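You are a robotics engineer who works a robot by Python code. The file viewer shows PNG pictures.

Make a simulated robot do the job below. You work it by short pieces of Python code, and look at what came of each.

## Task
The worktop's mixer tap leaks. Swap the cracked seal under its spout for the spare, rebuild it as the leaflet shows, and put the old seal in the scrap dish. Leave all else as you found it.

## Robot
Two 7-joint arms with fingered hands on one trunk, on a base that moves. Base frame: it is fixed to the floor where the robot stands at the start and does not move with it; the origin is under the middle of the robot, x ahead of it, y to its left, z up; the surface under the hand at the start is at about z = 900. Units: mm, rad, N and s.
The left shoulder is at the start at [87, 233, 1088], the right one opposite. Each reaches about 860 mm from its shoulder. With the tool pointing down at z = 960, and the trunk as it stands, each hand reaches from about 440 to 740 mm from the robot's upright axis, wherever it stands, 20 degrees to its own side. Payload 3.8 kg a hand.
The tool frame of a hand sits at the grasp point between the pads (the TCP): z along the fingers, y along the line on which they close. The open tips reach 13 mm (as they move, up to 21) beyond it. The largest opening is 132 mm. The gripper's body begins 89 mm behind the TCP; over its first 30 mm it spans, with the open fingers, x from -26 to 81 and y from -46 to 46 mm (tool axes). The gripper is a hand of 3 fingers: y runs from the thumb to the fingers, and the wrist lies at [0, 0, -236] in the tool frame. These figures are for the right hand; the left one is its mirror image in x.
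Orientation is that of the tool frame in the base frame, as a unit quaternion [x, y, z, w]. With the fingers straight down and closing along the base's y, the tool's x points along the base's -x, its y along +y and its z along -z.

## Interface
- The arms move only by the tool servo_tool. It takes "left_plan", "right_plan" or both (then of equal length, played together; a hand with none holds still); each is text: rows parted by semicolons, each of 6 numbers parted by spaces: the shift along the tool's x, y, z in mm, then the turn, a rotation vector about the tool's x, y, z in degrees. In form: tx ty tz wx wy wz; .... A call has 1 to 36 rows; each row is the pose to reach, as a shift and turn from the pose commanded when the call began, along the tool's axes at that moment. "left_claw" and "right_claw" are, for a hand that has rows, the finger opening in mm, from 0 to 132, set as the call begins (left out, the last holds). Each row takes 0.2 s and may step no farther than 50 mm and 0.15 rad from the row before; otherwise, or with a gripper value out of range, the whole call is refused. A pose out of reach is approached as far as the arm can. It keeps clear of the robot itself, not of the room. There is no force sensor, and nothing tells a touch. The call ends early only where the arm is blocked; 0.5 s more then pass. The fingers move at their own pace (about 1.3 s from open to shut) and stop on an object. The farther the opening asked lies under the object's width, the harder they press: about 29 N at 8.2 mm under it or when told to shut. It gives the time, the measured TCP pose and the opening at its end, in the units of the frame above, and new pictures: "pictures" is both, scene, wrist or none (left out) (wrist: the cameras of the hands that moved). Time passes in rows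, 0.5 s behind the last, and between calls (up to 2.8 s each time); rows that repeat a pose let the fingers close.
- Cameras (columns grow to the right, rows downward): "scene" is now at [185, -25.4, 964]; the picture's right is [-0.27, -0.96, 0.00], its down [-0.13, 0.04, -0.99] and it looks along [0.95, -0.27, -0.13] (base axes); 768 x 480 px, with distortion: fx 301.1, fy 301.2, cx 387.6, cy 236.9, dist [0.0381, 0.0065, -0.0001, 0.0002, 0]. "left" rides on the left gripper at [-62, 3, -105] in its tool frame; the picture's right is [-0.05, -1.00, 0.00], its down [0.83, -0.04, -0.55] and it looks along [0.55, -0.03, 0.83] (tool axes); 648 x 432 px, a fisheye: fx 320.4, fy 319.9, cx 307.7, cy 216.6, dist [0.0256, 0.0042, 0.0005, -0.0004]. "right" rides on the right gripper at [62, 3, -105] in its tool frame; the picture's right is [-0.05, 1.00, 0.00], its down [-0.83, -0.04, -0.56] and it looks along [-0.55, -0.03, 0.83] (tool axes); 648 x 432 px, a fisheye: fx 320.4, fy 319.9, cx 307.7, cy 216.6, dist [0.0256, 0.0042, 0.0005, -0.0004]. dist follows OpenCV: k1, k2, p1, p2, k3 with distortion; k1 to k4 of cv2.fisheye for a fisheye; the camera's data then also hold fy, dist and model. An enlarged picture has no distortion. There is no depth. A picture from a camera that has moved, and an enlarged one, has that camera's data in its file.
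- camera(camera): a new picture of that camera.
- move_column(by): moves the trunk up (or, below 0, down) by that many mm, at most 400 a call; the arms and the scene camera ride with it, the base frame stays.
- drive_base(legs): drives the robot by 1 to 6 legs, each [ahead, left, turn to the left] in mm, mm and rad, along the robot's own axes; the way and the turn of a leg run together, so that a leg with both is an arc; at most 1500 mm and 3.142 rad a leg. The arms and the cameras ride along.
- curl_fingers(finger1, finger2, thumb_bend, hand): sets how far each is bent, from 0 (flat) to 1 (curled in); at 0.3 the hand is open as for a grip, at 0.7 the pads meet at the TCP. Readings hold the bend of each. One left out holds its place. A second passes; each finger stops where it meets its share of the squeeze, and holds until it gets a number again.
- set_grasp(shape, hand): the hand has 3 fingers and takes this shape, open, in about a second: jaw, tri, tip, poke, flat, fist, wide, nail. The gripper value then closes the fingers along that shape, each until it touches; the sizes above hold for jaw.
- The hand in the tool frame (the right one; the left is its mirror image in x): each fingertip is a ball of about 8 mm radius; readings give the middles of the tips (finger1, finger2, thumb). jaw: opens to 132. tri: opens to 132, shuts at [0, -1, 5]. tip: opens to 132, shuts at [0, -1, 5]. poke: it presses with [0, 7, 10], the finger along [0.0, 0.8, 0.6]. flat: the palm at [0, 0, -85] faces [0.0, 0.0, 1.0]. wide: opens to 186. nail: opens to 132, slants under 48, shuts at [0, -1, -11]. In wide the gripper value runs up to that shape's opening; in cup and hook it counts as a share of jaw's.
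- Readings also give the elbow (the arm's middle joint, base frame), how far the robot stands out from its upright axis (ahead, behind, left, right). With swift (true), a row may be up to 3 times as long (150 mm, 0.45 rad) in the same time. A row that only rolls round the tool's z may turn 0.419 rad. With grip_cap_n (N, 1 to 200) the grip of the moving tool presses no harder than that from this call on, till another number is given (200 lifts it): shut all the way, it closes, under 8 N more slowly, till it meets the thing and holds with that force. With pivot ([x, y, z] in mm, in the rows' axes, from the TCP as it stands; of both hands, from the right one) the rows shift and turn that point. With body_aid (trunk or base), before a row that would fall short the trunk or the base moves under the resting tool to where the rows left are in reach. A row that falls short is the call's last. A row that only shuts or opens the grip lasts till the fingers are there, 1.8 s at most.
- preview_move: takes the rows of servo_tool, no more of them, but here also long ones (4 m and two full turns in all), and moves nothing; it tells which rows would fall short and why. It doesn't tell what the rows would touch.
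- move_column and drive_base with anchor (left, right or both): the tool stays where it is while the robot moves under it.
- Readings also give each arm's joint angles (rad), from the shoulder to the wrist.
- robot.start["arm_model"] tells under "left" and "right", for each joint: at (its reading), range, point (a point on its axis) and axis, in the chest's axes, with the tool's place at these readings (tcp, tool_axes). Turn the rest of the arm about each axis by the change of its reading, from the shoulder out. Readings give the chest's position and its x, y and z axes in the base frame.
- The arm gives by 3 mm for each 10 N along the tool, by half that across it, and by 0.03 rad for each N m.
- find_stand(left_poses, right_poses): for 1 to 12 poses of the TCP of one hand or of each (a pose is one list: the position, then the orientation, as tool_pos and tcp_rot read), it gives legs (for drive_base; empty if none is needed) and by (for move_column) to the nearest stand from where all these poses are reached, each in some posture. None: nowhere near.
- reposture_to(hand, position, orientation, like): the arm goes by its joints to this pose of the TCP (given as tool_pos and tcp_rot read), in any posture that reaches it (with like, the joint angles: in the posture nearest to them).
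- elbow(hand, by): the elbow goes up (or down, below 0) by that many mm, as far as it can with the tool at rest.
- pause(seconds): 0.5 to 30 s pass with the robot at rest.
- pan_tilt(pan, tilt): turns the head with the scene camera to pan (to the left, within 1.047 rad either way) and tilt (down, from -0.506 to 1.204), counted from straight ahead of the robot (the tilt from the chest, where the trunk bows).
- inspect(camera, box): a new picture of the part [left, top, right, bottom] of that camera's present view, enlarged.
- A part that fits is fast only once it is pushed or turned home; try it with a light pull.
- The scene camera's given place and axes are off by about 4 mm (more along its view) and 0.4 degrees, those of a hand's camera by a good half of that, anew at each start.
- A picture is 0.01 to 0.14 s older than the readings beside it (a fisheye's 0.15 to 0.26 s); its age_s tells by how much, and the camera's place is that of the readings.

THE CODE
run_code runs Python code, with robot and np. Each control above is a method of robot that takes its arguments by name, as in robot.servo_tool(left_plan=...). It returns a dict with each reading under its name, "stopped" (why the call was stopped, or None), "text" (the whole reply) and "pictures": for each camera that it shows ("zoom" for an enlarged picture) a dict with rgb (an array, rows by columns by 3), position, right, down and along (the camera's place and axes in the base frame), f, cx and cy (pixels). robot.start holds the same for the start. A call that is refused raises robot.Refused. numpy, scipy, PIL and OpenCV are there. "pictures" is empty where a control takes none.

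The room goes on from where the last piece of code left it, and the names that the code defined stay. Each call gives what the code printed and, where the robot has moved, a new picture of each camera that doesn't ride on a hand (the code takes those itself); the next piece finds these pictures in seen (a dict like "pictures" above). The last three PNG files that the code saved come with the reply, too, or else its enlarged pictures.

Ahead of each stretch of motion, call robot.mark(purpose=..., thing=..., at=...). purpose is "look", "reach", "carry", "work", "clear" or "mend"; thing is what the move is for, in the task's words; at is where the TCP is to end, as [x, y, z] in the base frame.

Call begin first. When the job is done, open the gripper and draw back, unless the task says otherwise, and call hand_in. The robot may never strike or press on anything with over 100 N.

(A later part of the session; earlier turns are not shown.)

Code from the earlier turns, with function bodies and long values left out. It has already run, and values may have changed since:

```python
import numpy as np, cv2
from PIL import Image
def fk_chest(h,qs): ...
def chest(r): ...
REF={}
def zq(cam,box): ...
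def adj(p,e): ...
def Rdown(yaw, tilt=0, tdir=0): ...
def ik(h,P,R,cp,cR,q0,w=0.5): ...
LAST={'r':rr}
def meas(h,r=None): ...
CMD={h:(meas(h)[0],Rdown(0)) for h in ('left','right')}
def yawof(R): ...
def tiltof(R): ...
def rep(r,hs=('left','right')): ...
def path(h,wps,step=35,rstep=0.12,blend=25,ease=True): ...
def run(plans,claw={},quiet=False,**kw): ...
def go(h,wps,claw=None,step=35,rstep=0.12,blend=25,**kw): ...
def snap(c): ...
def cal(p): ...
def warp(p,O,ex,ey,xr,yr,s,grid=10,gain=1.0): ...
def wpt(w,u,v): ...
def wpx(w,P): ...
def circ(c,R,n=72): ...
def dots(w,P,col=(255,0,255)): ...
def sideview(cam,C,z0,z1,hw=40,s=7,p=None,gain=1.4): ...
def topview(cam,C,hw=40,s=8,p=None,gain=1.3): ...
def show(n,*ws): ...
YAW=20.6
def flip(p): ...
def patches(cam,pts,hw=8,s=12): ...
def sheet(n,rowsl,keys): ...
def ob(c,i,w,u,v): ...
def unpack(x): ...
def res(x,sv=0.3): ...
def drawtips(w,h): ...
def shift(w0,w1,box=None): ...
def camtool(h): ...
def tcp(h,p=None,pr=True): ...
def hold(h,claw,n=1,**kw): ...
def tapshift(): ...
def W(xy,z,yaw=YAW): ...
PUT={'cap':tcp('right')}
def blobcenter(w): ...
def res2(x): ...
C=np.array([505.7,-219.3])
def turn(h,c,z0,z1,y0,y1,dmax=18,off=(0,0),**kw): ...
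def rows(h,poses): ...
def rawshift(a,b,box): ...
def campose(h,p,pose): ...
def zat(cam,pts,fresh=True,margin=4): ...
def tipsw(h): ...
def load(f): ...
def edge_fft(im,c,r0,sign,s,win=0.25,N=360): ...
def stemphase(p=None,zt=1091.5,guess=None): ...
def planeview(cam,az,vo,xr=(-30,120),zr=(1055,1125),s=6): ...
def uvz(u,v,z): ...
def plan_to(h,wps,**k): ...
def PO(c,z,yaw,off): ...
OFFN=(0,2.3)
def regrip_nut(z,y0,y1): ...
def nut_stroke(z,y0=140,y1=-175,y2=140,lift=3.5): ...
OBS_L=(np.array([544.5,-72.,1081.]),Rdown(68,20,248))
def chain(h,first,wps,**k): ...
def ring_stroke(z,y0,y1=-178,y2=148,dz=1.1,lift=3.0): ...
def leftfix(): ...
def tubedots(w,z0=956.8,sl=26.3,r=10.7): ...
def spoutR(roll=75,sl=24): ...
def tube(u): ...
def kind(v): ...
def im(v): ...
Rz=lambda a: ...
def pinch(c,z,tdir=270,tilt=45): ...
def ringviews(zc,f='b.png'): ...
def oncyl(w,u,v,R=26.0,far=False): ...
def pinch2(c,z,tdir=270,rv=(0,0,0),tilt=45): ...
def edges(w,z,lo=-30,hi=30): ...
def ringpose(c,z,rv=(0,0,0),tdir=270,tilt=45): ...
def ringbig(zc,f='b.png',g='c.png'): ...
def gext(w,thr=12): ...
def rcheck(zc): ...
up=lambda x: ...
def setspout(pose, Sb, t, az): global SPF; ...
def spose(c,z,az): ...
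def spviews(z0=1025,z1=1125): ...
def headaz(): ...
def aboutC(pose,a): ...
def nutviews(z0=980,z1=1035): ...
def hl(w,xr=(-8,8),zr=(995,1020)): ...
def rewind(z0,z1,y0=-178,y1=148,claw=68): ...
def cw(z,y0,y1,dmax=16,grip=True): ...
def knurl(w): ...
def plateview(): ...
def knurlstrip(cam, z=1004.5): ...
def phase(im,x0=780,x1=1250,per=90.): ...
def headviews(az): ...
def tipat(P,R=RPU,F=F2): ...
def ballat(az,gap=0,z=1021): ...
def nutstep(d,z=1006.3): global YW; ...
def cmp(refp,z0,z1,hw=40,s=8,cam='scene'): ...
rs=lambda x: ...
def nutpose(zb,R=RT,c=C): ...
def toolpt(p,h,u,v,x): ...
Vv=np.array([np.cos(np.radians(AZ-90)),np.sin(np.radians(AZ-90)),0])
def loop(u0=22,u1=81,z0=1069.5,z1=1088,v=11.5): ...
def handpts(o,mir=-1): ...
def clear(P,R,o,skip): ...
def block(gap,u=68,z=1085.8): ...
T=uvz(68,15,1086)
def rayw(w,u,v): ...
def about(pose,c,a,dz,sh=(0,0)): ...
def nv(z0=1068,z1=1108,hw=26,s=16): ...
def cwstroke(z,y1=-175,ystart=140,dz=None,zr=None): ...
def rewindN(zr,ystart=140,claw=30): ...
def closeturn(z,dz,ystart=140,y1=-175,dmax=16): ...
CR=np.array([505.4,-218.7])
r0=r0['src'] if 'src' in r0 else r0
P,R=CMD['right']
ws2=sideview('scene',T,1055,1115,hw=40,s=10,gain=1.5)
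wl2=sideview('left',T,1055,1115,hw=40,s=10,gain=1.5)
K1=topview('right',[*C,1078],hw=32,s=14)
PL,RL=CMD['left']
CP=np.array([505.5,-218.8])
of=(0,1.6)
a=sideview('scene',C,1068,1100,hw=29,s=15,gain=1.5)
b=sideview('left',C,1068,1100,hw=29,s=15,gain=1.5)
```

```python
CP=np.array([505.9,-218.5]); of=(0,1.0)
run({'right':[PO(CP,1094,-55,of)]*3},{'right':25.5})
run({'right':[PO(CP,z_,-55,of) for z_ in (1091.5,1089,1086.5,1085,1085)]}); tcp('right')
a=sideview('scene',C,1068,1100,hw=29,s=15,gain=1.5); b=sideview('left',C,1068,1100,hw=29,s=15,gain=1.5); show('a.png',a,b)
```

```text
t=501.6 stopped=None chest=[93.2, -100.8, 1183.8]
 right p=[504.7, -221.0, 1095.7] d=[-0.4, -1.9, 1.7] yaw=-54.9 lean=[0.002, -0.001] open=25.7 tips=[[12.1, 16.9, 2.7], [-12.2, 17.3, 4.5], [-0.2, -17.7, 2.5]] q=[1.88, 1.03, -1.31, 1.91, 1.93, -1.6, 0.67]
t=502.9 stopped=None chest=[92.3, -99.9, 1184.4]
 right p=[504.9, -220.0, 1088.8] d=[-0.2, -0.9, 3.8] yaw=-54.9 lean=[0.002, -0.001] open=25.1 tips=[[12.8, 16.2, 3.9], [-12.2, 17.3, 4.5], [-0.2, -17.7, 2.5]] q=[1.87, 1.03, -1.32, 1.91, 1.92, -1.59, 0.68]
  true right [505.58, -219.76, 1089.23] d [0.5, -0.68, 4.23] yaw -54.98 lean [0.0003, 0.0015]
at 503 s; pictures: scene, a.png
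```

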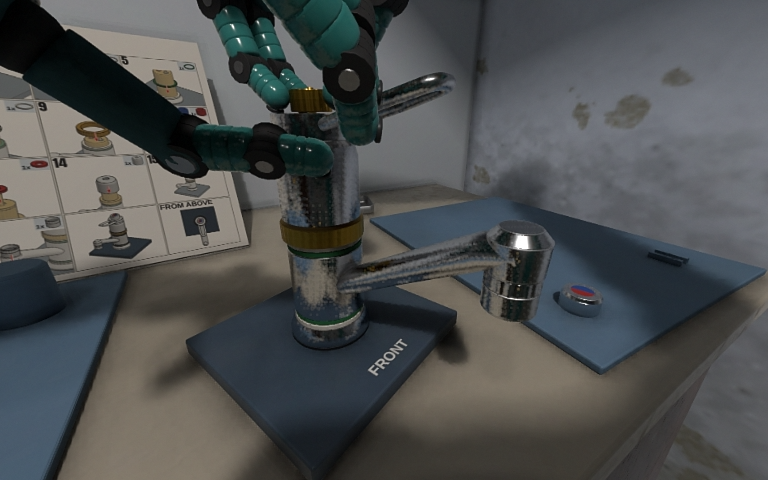

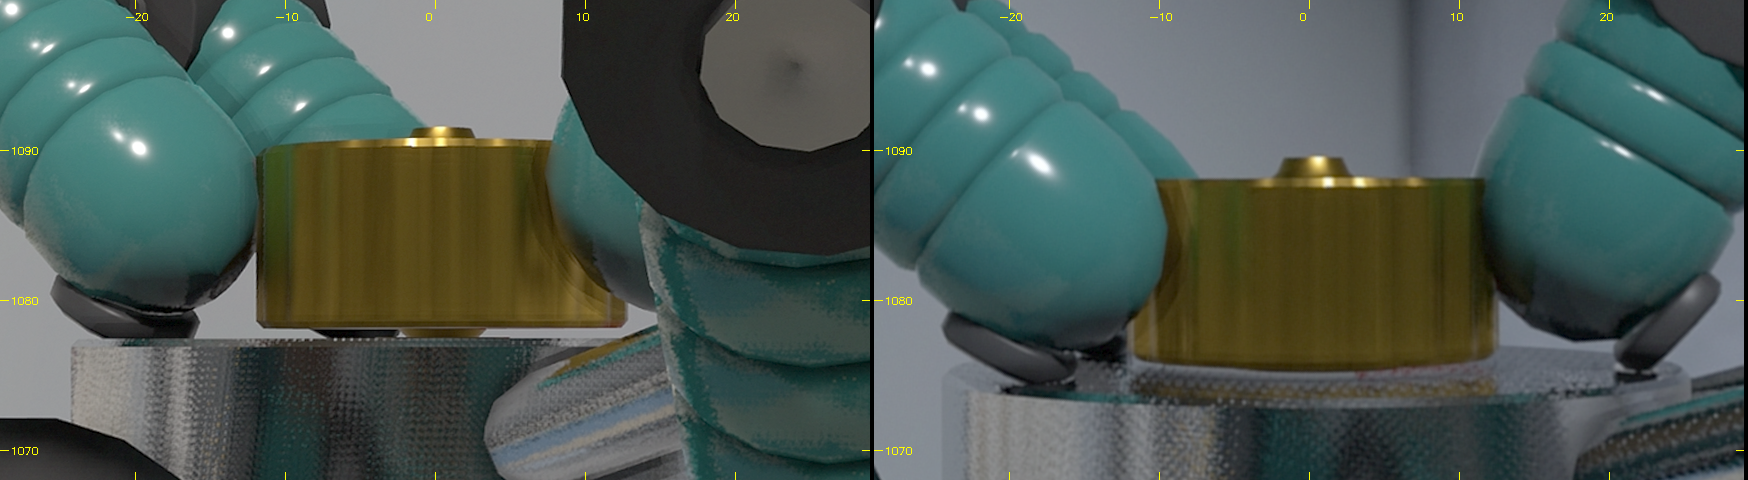

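```python
import linecache
print(cwstroke.__code__.co_filename)
keys=[k for k in linecache.cache if not k.startswith('/')]
print(len(keys),keys[-40:])
```

```text
code209
222 ['code182', 'code183', 'code184', 'code185', 'code186', 'code187', 'code188', 'code189', 'code190', 'code191', 'code192', 'code193', 'code194', 'code195', 'code196', 'code197', 'code198', 'code199', 'code200', 'code201', 'code202', 'code203', 'code204', 'code205', 'code206', 'code207', 'code208', 'code209', 'code210', 'code211', 'code212', 'code213', 'code214', 'code215', 'code216', 'code217', 'code218', 'code219', 'code220', 'code221']
at 503 s; pictures: none, as the robot has not moved
```

```python
run({'right':[PO(CP,z_,-55,of) for z_ in (1083.5,1082.5,1082.5,1086,1089.5)]},quiet=True)
run({'right':[PO(CP,z_,-55,of) for z_ in (1091,1093,1095)]},{'right':34}); tcp('right')
a=sideview('scene',C,1068,1100,hw=29,s=15,gain=1.5); b=sideview('left',C,1068,1100,hw=29,s=15,gain=1.5); show('a.png',a,b)
a=sideview('scene',C,1074,1096,hw=15,s=30,gain=1.5,p=r0); b=sideview('scene',C,1074,1096,hw=15,s=30,gain=1.5); show('b.png',a,b)
```

```text
t=505.4 stopped=None chest=[92.8, -100.7, 1181.8]
 right p=[505.7, -219.4, 1096.0] d=[0.6, -0.3, 1.0] yaw=-55.0 lean=[0.004, -0.002] open=35.3 tips=[[12.0, 24.1, 5.0], [-11.8, 25.6, 4.1], [-0.1, -26.9, 3.9]] q=[1.9, 1.04, -1.33, 1.91, 1.94, -1.59, 0.67]
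  true right [506.21, -219.59, 1095.96] d [1.13, -0.52, 0.96] yaw -55.00 lean [0.0008, -0.0006]
at 505 s; pictures: scene, a.png, b.png
```

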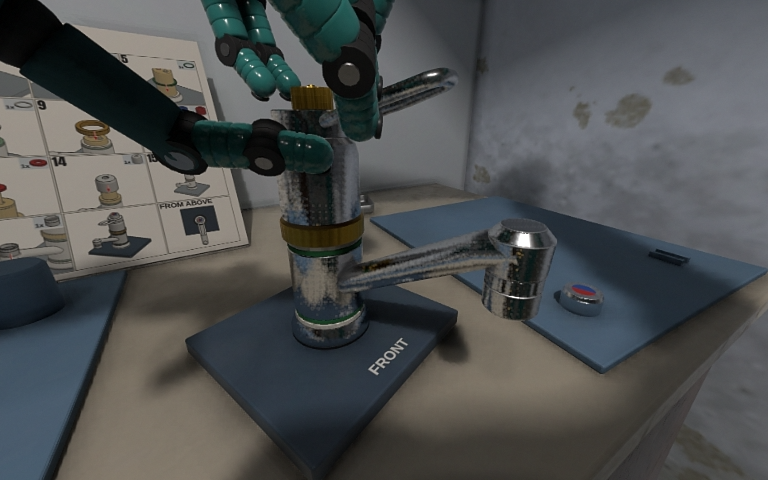

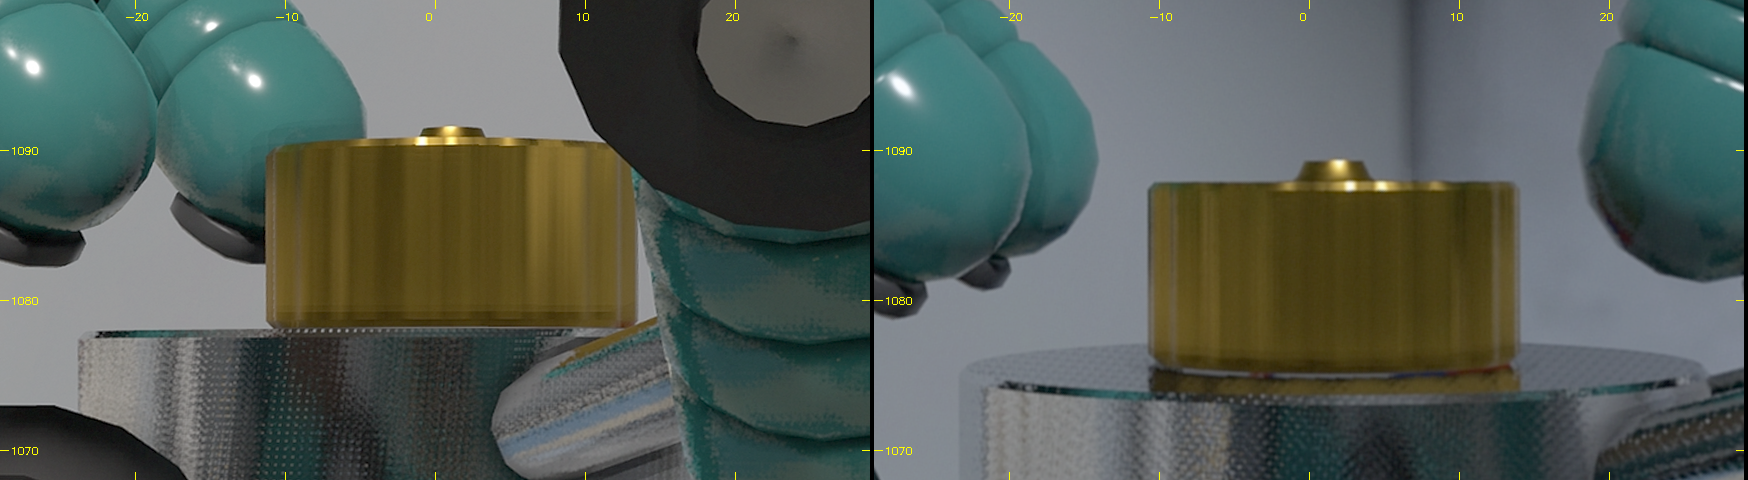

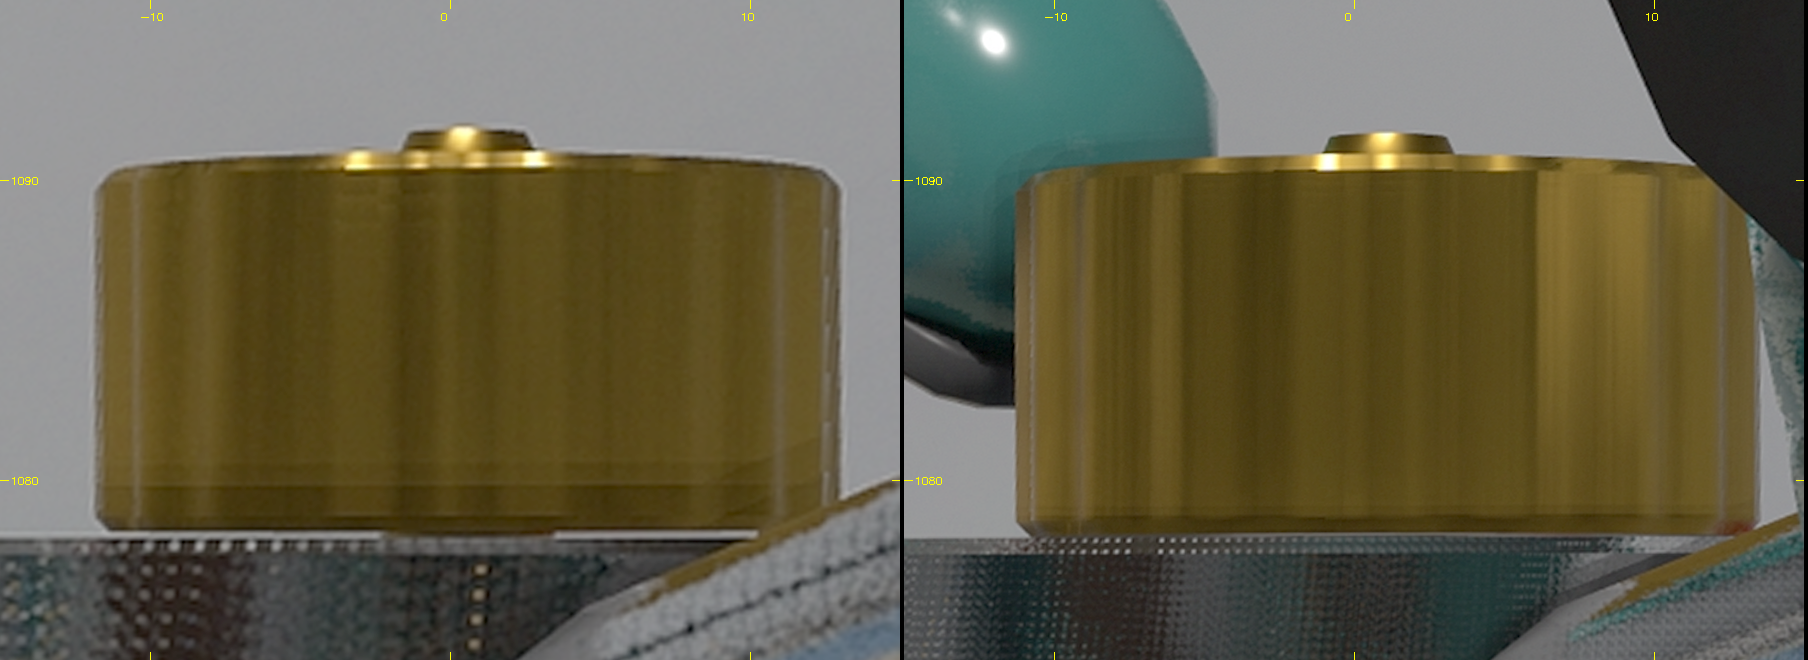

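```python
def nutstrip(cam='scene',R=12.3,zs=(1080.5,1088.5),p=None):
    w=sideview(cam,C,1074,1096,hw=15,s=30,gain=1.5,p=p); return w
a,b=cmp(REF['A1'],1060,1110,hw=45,s=10); show('a.png',a,b)
print(REF['lever'].keys() if isinstance(REF['lever'],dict) else type(REF['lever']))
pS=dict(REF['S3'],cam='scene') if 'cam' not in REF['S3'] else REF['S3']
TT=uvz(75,0,1088)
a=sideview('scene',TT,1070,1105,hw=30,s=12,gain=1.5,p=pS); b=sideview('scene',TT,1070,1105,hw=30,s=12,gain=1.5); show('b.png',a,b)
K1=topview('right',[*C,1090.7],hw=20,s=20,gain=2); show('c.png',K1)
```

```text
dict_keys(['position', 'right', 'down', 'along', 'f', 'cx', 'cy', 'age_s', 'rgb'])
at 505 s; pictures: a.png, b.png, c.png
```

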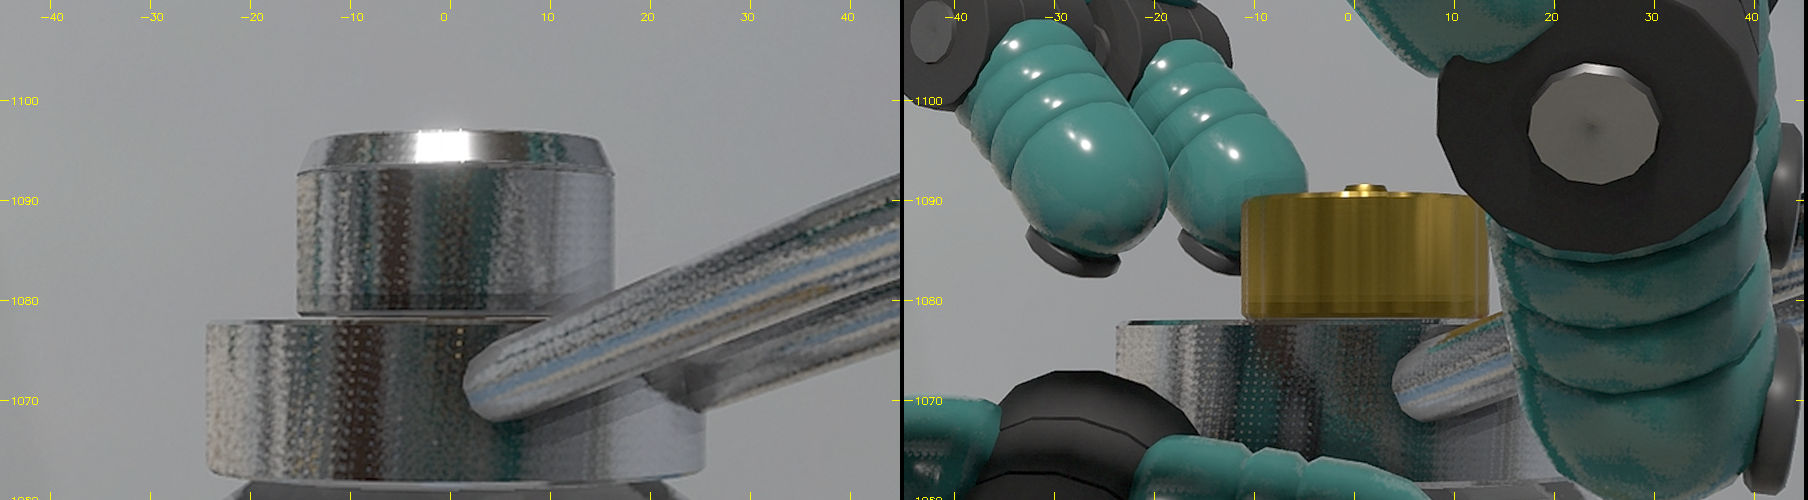

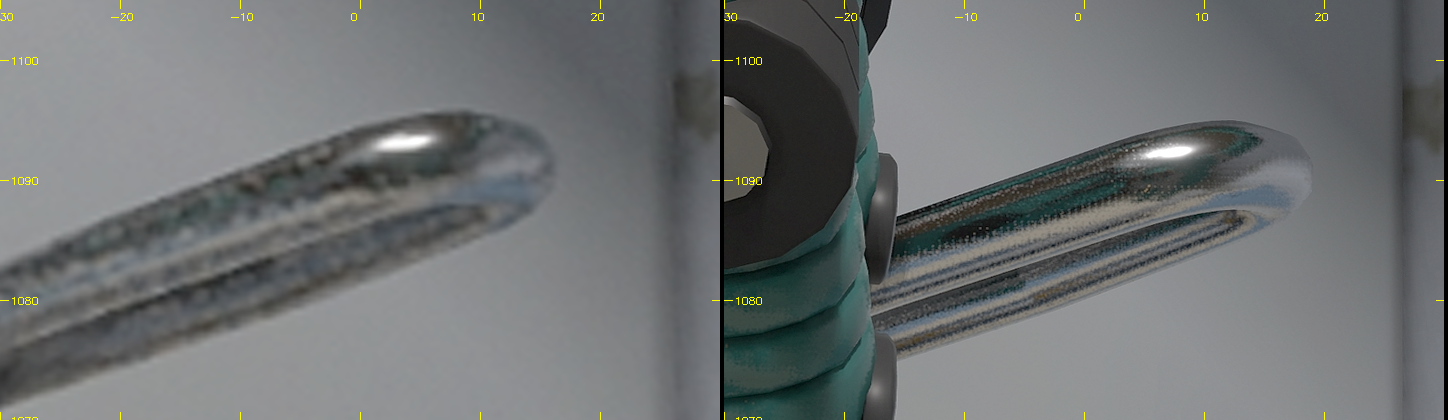

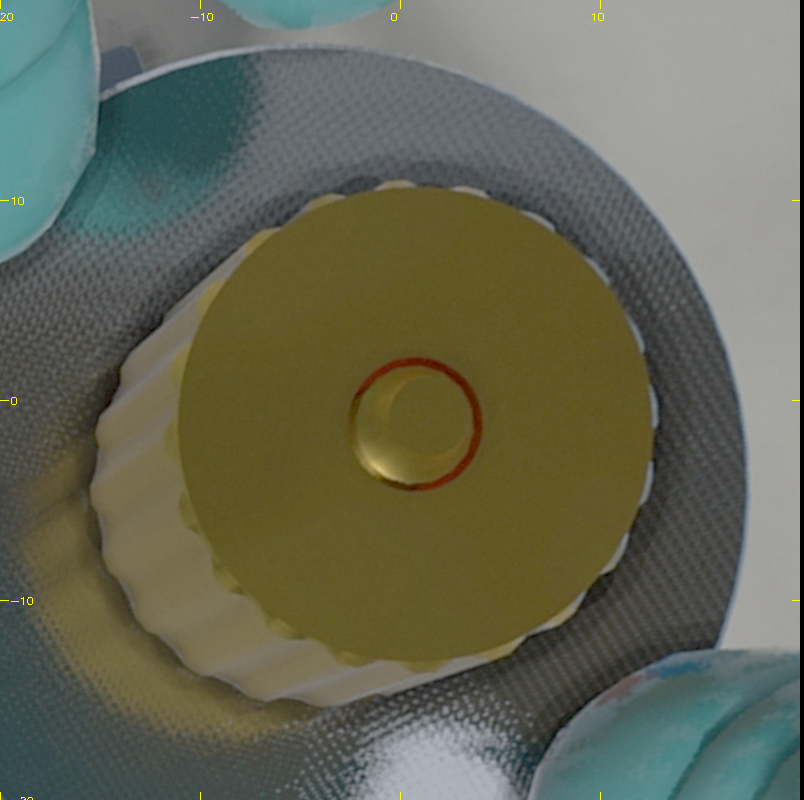

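```python
def nutphase(w):
    G=cv2.GaussianBlur(w['raw'].astype(np.float32),(0,0),1.0); red=(G[...,0]>1.6*G[...,1])&(G[...,0]>60)
    yy,xx=np.nonzero(red); k=np.hypot(xx-410,yy-410)<130; xx,yy=xx[k],yy[k]
    A=np.c_[2*xx,2*yy,np.ones(len(xx))]; c=np.linalg.lstsq(A,xx**2+yy**2,rcond=None)[0][:2]
    a=np.radians(np.arange(-180,180,0.25)); rr=np.arange(10.5,13.5,0.05)*20
    im=cv2.remap(w['raw'],(c[0]+rr[:,None]*np.cos(a)).astype(np.float32),(c[1]-rr[:,None]*np.sin(a)).astype(np.float32),cv2.INTER_CUBIC)
    return im[::-1]
STR=[nutphase(K1)]
robot.mark(purpose='work',thing='lever nut',at=[504,-220,1091])
PL,RL=CMD['left']; CT_=np.array([504.9,-219.3]); z=1091.0
r=run({'right':[PO(CT_,1093,-55,OFFN),PO(CT_,z+0.4,-55,OFFN)],'left':[(PL-Vv*1.5,RL),(PL-Vv*2.6,RL)]},{'right':28},quiet=True)
r=run({'right':[PO(CT_,z,-55,OFFN)]*4},{'right':8})
K2=topview('right',[*C,1090.7],hw=20,s=20,gain=2); STR.append(nutphase(K2)); b0=sideview('scene',TT,1070,1105,hw=30,s=10,gain=1.5)
r=run({'right':[PO(CT_,z,y,OFFN) for y in (-59,-64)]}); tcp('left')
K3=topview('right',[*C,1090.7],hw=20,s=20,gain=2); STR.append(nutphase(K3)); b1=sideview('scene',TT,1070,1105,hw=30,s=10,gain=1.5)
a=sideview('scene',TT,1070,1105,hw=30,s=10,gain=1.5,p=pS); show('b.png',a,b0,b1)
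def strips(n):
    im=np.vstack([np.pad(cv2.resize(s_,None,fx=1,fy=2),((0,6),(0,0),(0,0))) for s_ in STR]).copy()
    for x in range(0,1440,72): cv2.line(im,(x,0),(x,im.shape[0]),(255,0,255),1)
    Image.fromarray(im).save(n)
strips('a.png'); nv(); Image.open('b.png').save('c.png'); show('b.png',a,b0,b1)
```

```text
t=507.5 stopped=None chest=[92.7, -100.8, 1181.8]
 right p=[501.7, -221.7, 1092.3] d=[-1.3, -1.1, 1.3] yaw=-55.0 lean=[0.004, -0.002] open=16.0 tips=[[11.5, 15.9, 4.7], [-11.7, 15.8, 4.6], [0.2, -14.6, 3.4]] q=[1.89, 1.04, -1.33, 1.92, 1.93, -1.58, 0.68]
t=508.3 stopped=None chest=[92.3, -100.8, 1181.8]
 right p=[501.9, -221.9, 1092.3] d=[-0.9, -1.6, 1.3] yaw=-63.9 lean=[0.003, -0.002] open=15.7 tips=[[11.5, 15.9, 4.7], [-12.3, 15.4, 4.5], [0.2, -14.6, 3.4]] q=[1.9, 1.04, -1.34, 1.92, 1.94, -1.57, 0.83]
  true left [438.02, -204.5, 1068.92] d [-0.72, 2.59, -1.51] yaw 113.25 lean [-0.0758, -0.8619]
at 508 s; pictures: scene, a.png, c.png, b.png
```

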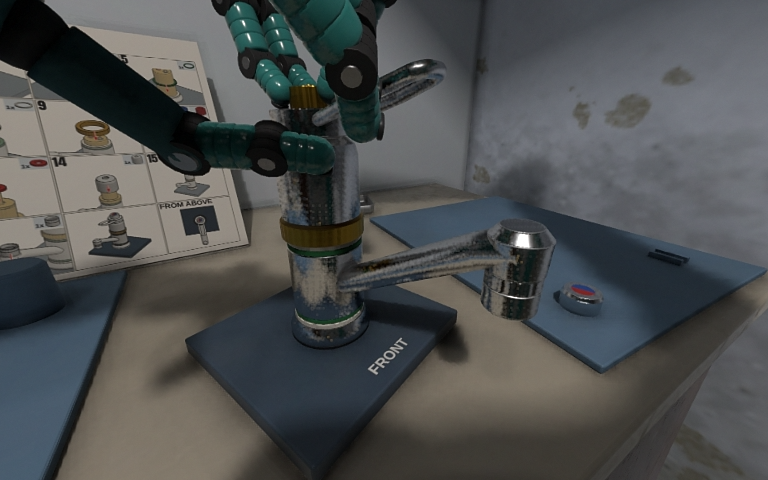

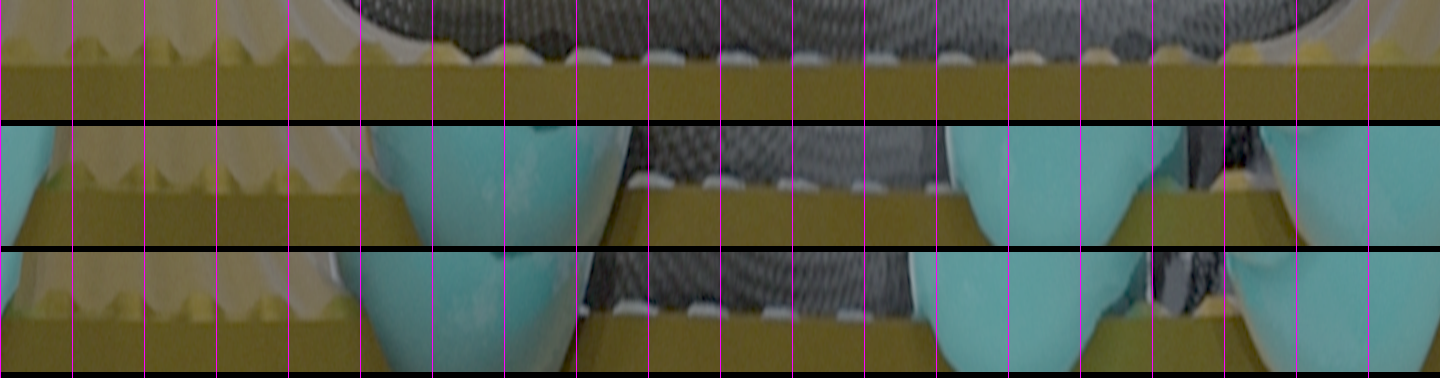

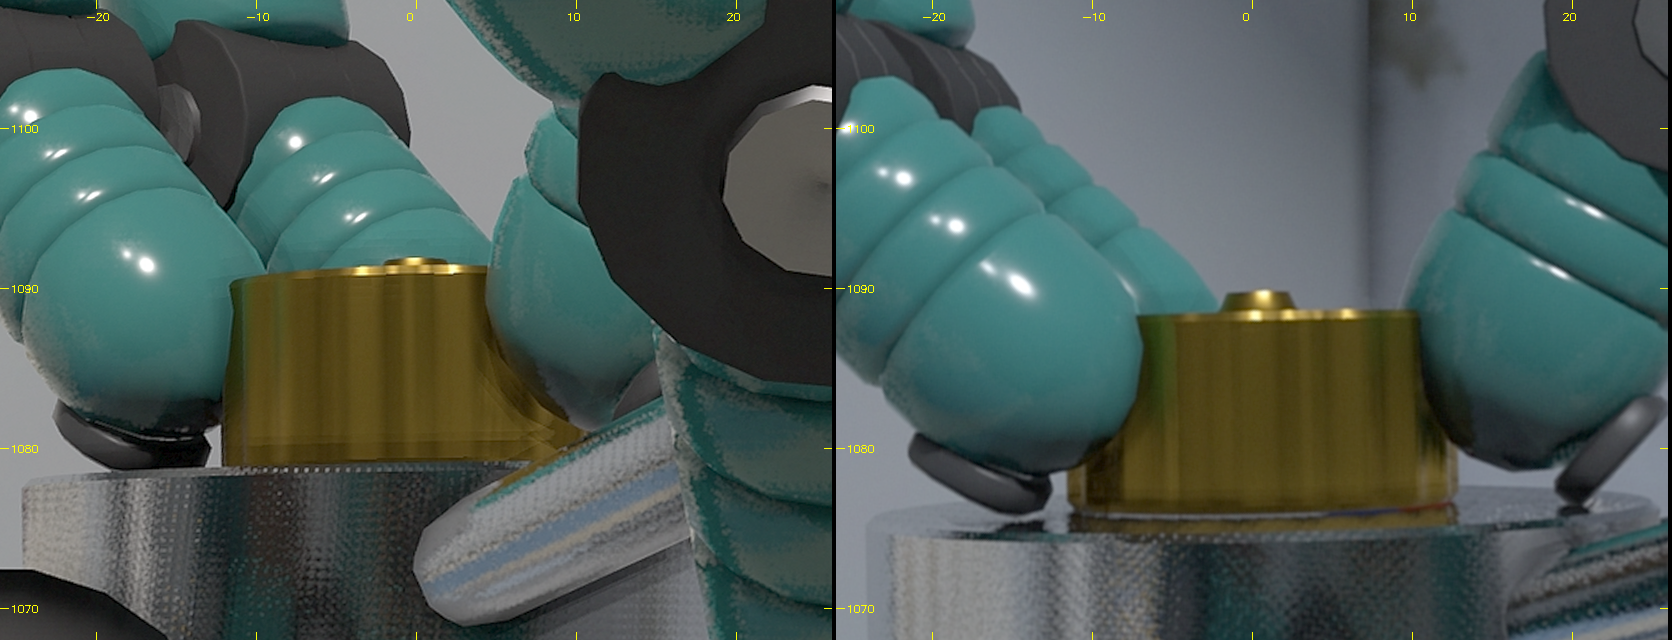

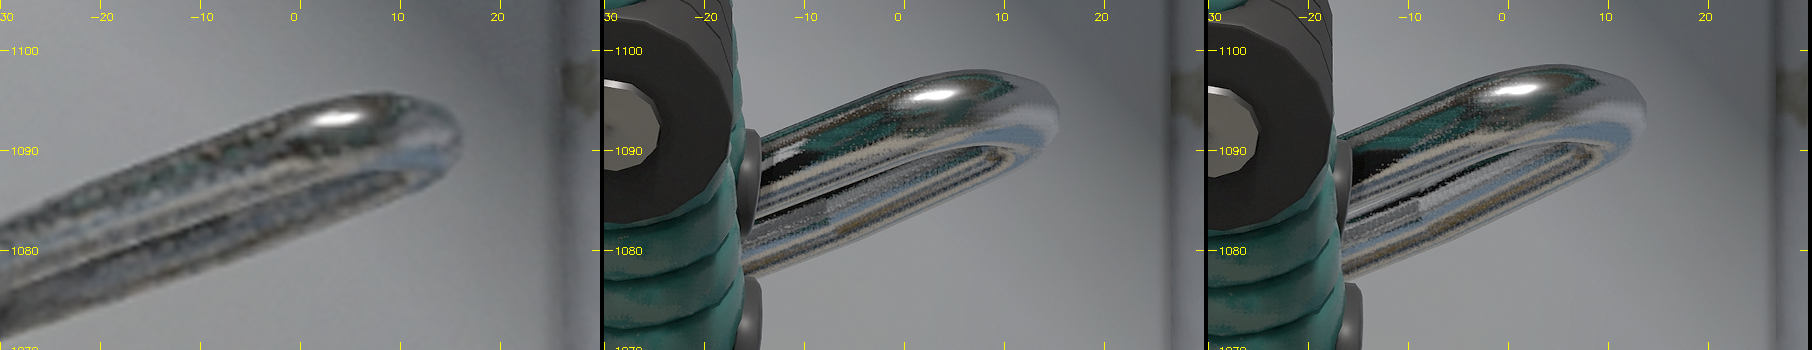

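```python
r=run({'right':[PO(CT_,z,y,OFFN) for y in (-68,-73)]}); tcp('left')
K4=topview('right',[*C,1090.7],hw=20,s=20,gain=2); STR.append(nutphase(K4)); b2=sideview('scene',TT,1070,1105,hw=30,s=10,gain=1.5)
r=run({'right':[PO(CT_,z+0.3,-73,OFFN),PO(CT_,z+1.5,-73,(0,1.5)),PO(CT_,z+3,-73,(0,1.2))]},{'right':34}); tcp('left')
K5=topview('right',[*C,1090.7],hw=20,s=20,gain=2); STR.append(nutphase(K5)); b3=sideview('scene',TT,1070,1105,hw=30,s=10,gain=1.5)
strips('a.png'); show('b.png',a,b2,b3)
a_=sideview('scene',C,1074,1096,hw=15,s=30,gain=1.5,p=r0); b_=sideview('scene',C,1074,1096,hw=15,s=30,gain=1.5); show('c.png',a_,b_)
```

```text
t=509.2 stopped=None chest=[92.6, -100.5, 1181.8]
 right p=[502.1, -219.6, 1092.4] d=[-0.6, 0.4, 1.4] yaw=-72.9 lean=[0.003, -0.002] open=15.4 tips=[[12.2, 14.9, 4.9], [-12.2, 16.7, 4.9], [-0.1, -15.2, 3.9]] q=[1.91, 1.04, -1.36, 1.92, 1.94, -1.57, 0.99]
  true left [438.55, -204.78, 1068.88] d [-0.18, 2.31, -1.54] yaw 113.26 lean [-0.0753, -0.8616]
t=511.0 stopped=None chest=[92.7, -100.7, 1181.9]
 right p=[503.7, -220.0, 1093.8] d=[-0.1, -0.3, -0.2] yaw=-72.9 lean=[0.003, -0.002] open=35.2 tips=[[12.0, 24.8, 5.4], [-12.7, 25.6, 4.6], [-0.4, -25.4, 4.5]] q=[1.91, 1.04, -1.35, 1.92, 1.94, -1.57, 0.98]
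  true left [438.42, -204.63, 1071.12] d [-0.32, 2.46, 0.69] yaw 113.15 lean [-0.0751, -0.8637]
at 511 s; pictures: scene, a.png, b.png, c.png
```

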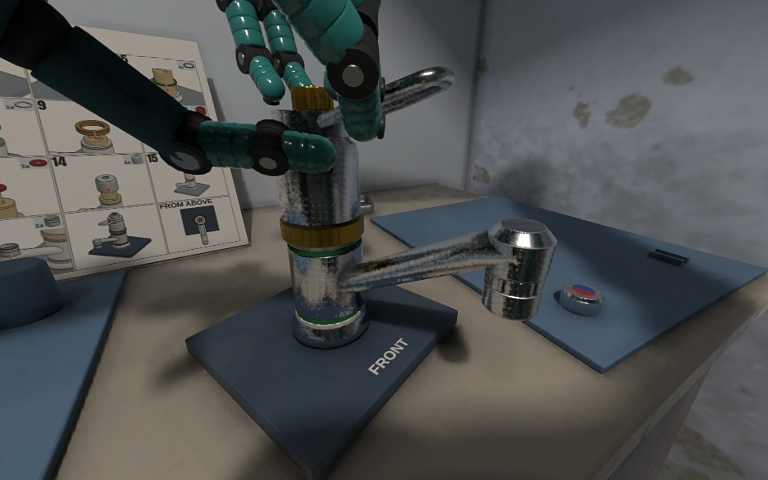

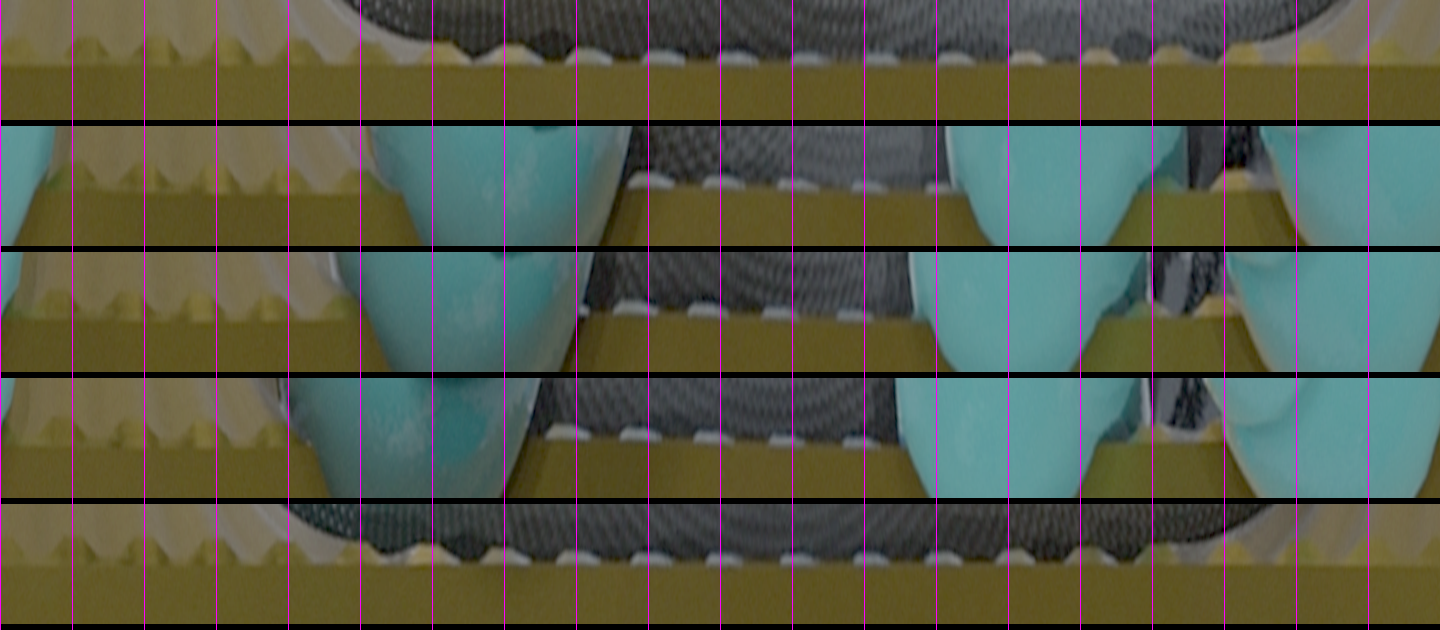

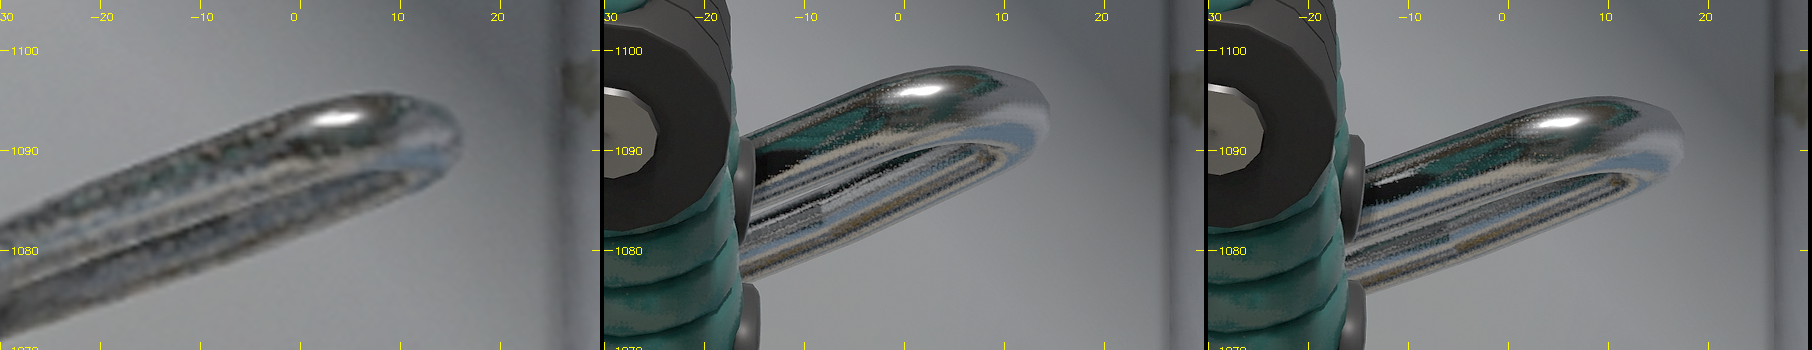

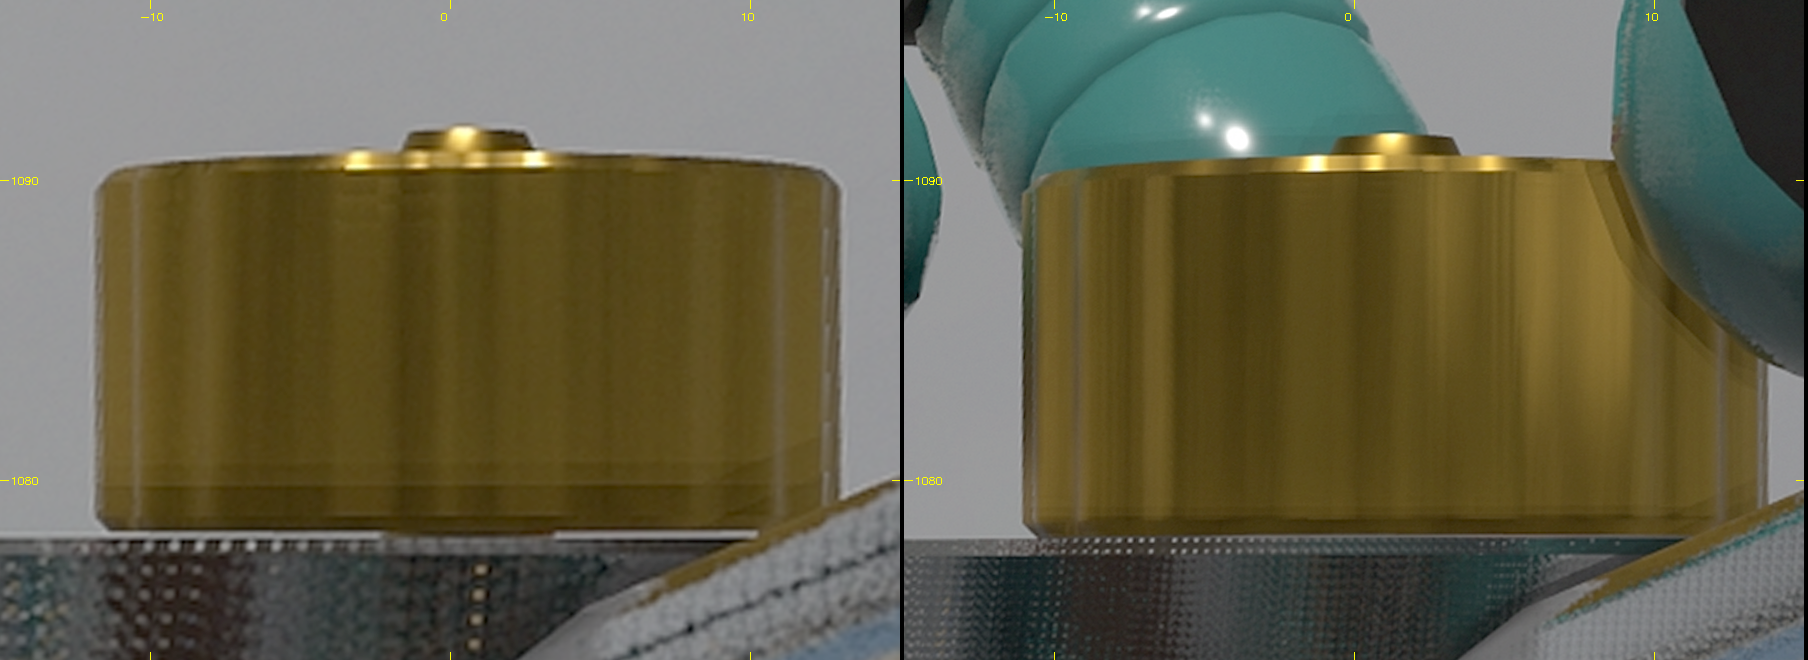

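```python
CAP=np.array([415.5,-430.]); OFFC=(0,1.5)
wr=[PO(C,1120,-70,(0,1.2)),PO(C+[-6,-40],1128,-52,OFFC),PO((455,-355),1075,-10,OFFC),PO(CAP,990,YAW-3,OFFC),PO(CAP,948,YAW,OFFC)]
pr=path('right',wr,step=32,rstep=0.13,blend=16)
wl_=[block(25),(np.array([462,-135,1078.]),Rdown(112,48,260)),OBS_L]
pl_=path('left',wl_,step=30,rstep=0.13,blend=20)
print(len(pr),len(pl_)); n=max(len(pr),len(pl_))
pr+= [pr[-1]]*(n-len(pr)); pl_+=[pl_[-1]]*(n-len(pl_))
print(robot.preview_move(right_plan=rows('right',pr),left_plan=rows('left',pl_))['text'])
print([(p_-np.r_[C,0]).round(0).tolist() for p_,R in pr[:7]])
for i,(P,R) in enumerate(pl_[:8]): print(P.round(0),np.round(clear(P,R,min(60,20+i*16),['f2']),0))
```

```text
16 12
every row is in reach
left fingertips at the last pose, as now bent (base frame): [[532.0, -54.0, 1072.0], [524.0, -76.0, 1079.0], [562.0, -78.0, 1077.0]]
right fingertips at the last pose, as now bent (base frame): [[396.0, -413.0, 943.0], [418.0, -404.0, 943.0], [425.0, -456.0, 944.0]]
[[-2.0, -1.0, 1110.0], [-3.0, -11.0, 1122.0], [-5.0, -27.0, 1125.0], [-9.0, -43.0, 1126.0], [-16.0, -59.0, 1118.0], [-23.0, -76.0, 1109.0], [-30.0, -92.0, 1100.0]]
[ 434. -193. 1070.] [23. 29. 27.]
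[ 438. -172. 1072.] [27. 45. 32.]
[ 449. -156. 1074.] [30. 57. 38.]
[ 459. -140. 1077.] [35. 73. 48.]
[ 471. -128. 1078.] [38. 84. 57.]
[ 483. -119. 1079.] [42. 93. 64.]
[ 495. -110. 1079.] [ 48. 100.  73.]
[ 507. -101. 1080.] [ 55. 109.  78.]
at 511 s; pictures: scene
```

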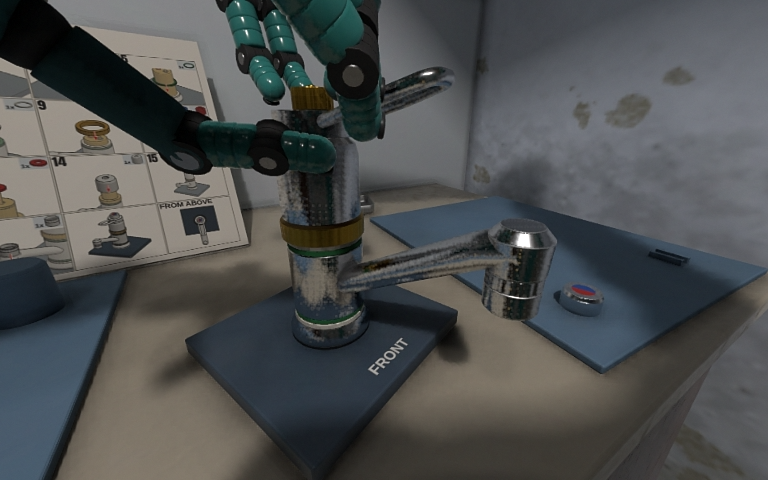

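```python
robot.mark(purpose='reach',thing='cap',at=PO(CAP,922,YAW,OFFC)[0].round(0).tolist())
run({'right':pr,'left':pl_},{'right':46})
w=topview('right',np.r_[CAP,926],hw=35,s=12,gain=1.5); dots(w,circ(np.r_[CAP,926],14))
u=np.array([np.cos(np.radians(200.6)),np.sin(np.radians(200.6))]); dots(w,[np.r_[CAP+k*u,926] for k in range(-30,31,3)],(0,255,255))
ws=sideview('scene',CAP,895,965,hw=55,s=8,gain=1.5); show('a.png',w,ws); tcp('right')
a,b=cmp(REF['A1'],1050,1105,hw=40,s=11); show('b.png',a,b)
a,b=cmp(REF['B1'],1045,1110,hw=40,s=11,cam='left'); show('c.png',a,b)
```

```text
t=514.8 stopped=None chest=[95.5, -101.0, 1181.0]
 right p=[415.7, -432.1, 949.0] d=[-0.3, -0.7, 1.0] yaw=20.6 lean=[0.002, -0.002] open=46.6 tips=[[12.4, 31.3, 4.9], [-12.2, 30.8, 5.1], [-0.2, -32.1, 4.0]] q=[1.39, 1.74, -1.37, 2.35, 1.64, -1.28, -1.01]
 left p=[544.9, -69.9, 1081.3] d=[0.4, 2.1, 0.3] yaw=68.1 lean=[-0.128, -0.321] open=19.2 tips=[[-11.9, 17.9, 4.6], [12.3, 17.6, 5.8], [0.7, -18.4, 3.7]] q=[1.69, 0.86, -1.12, 1.64, -1.17, 1.49, 0.79]
  true right [415.77, -432.87, 949.08] d [-0.26, -1.46, 1.08] yaw 20.59 lean [-0.0001, -0.0009]
at 515 s; pictures: scene, a.png, b.png, c.png
```

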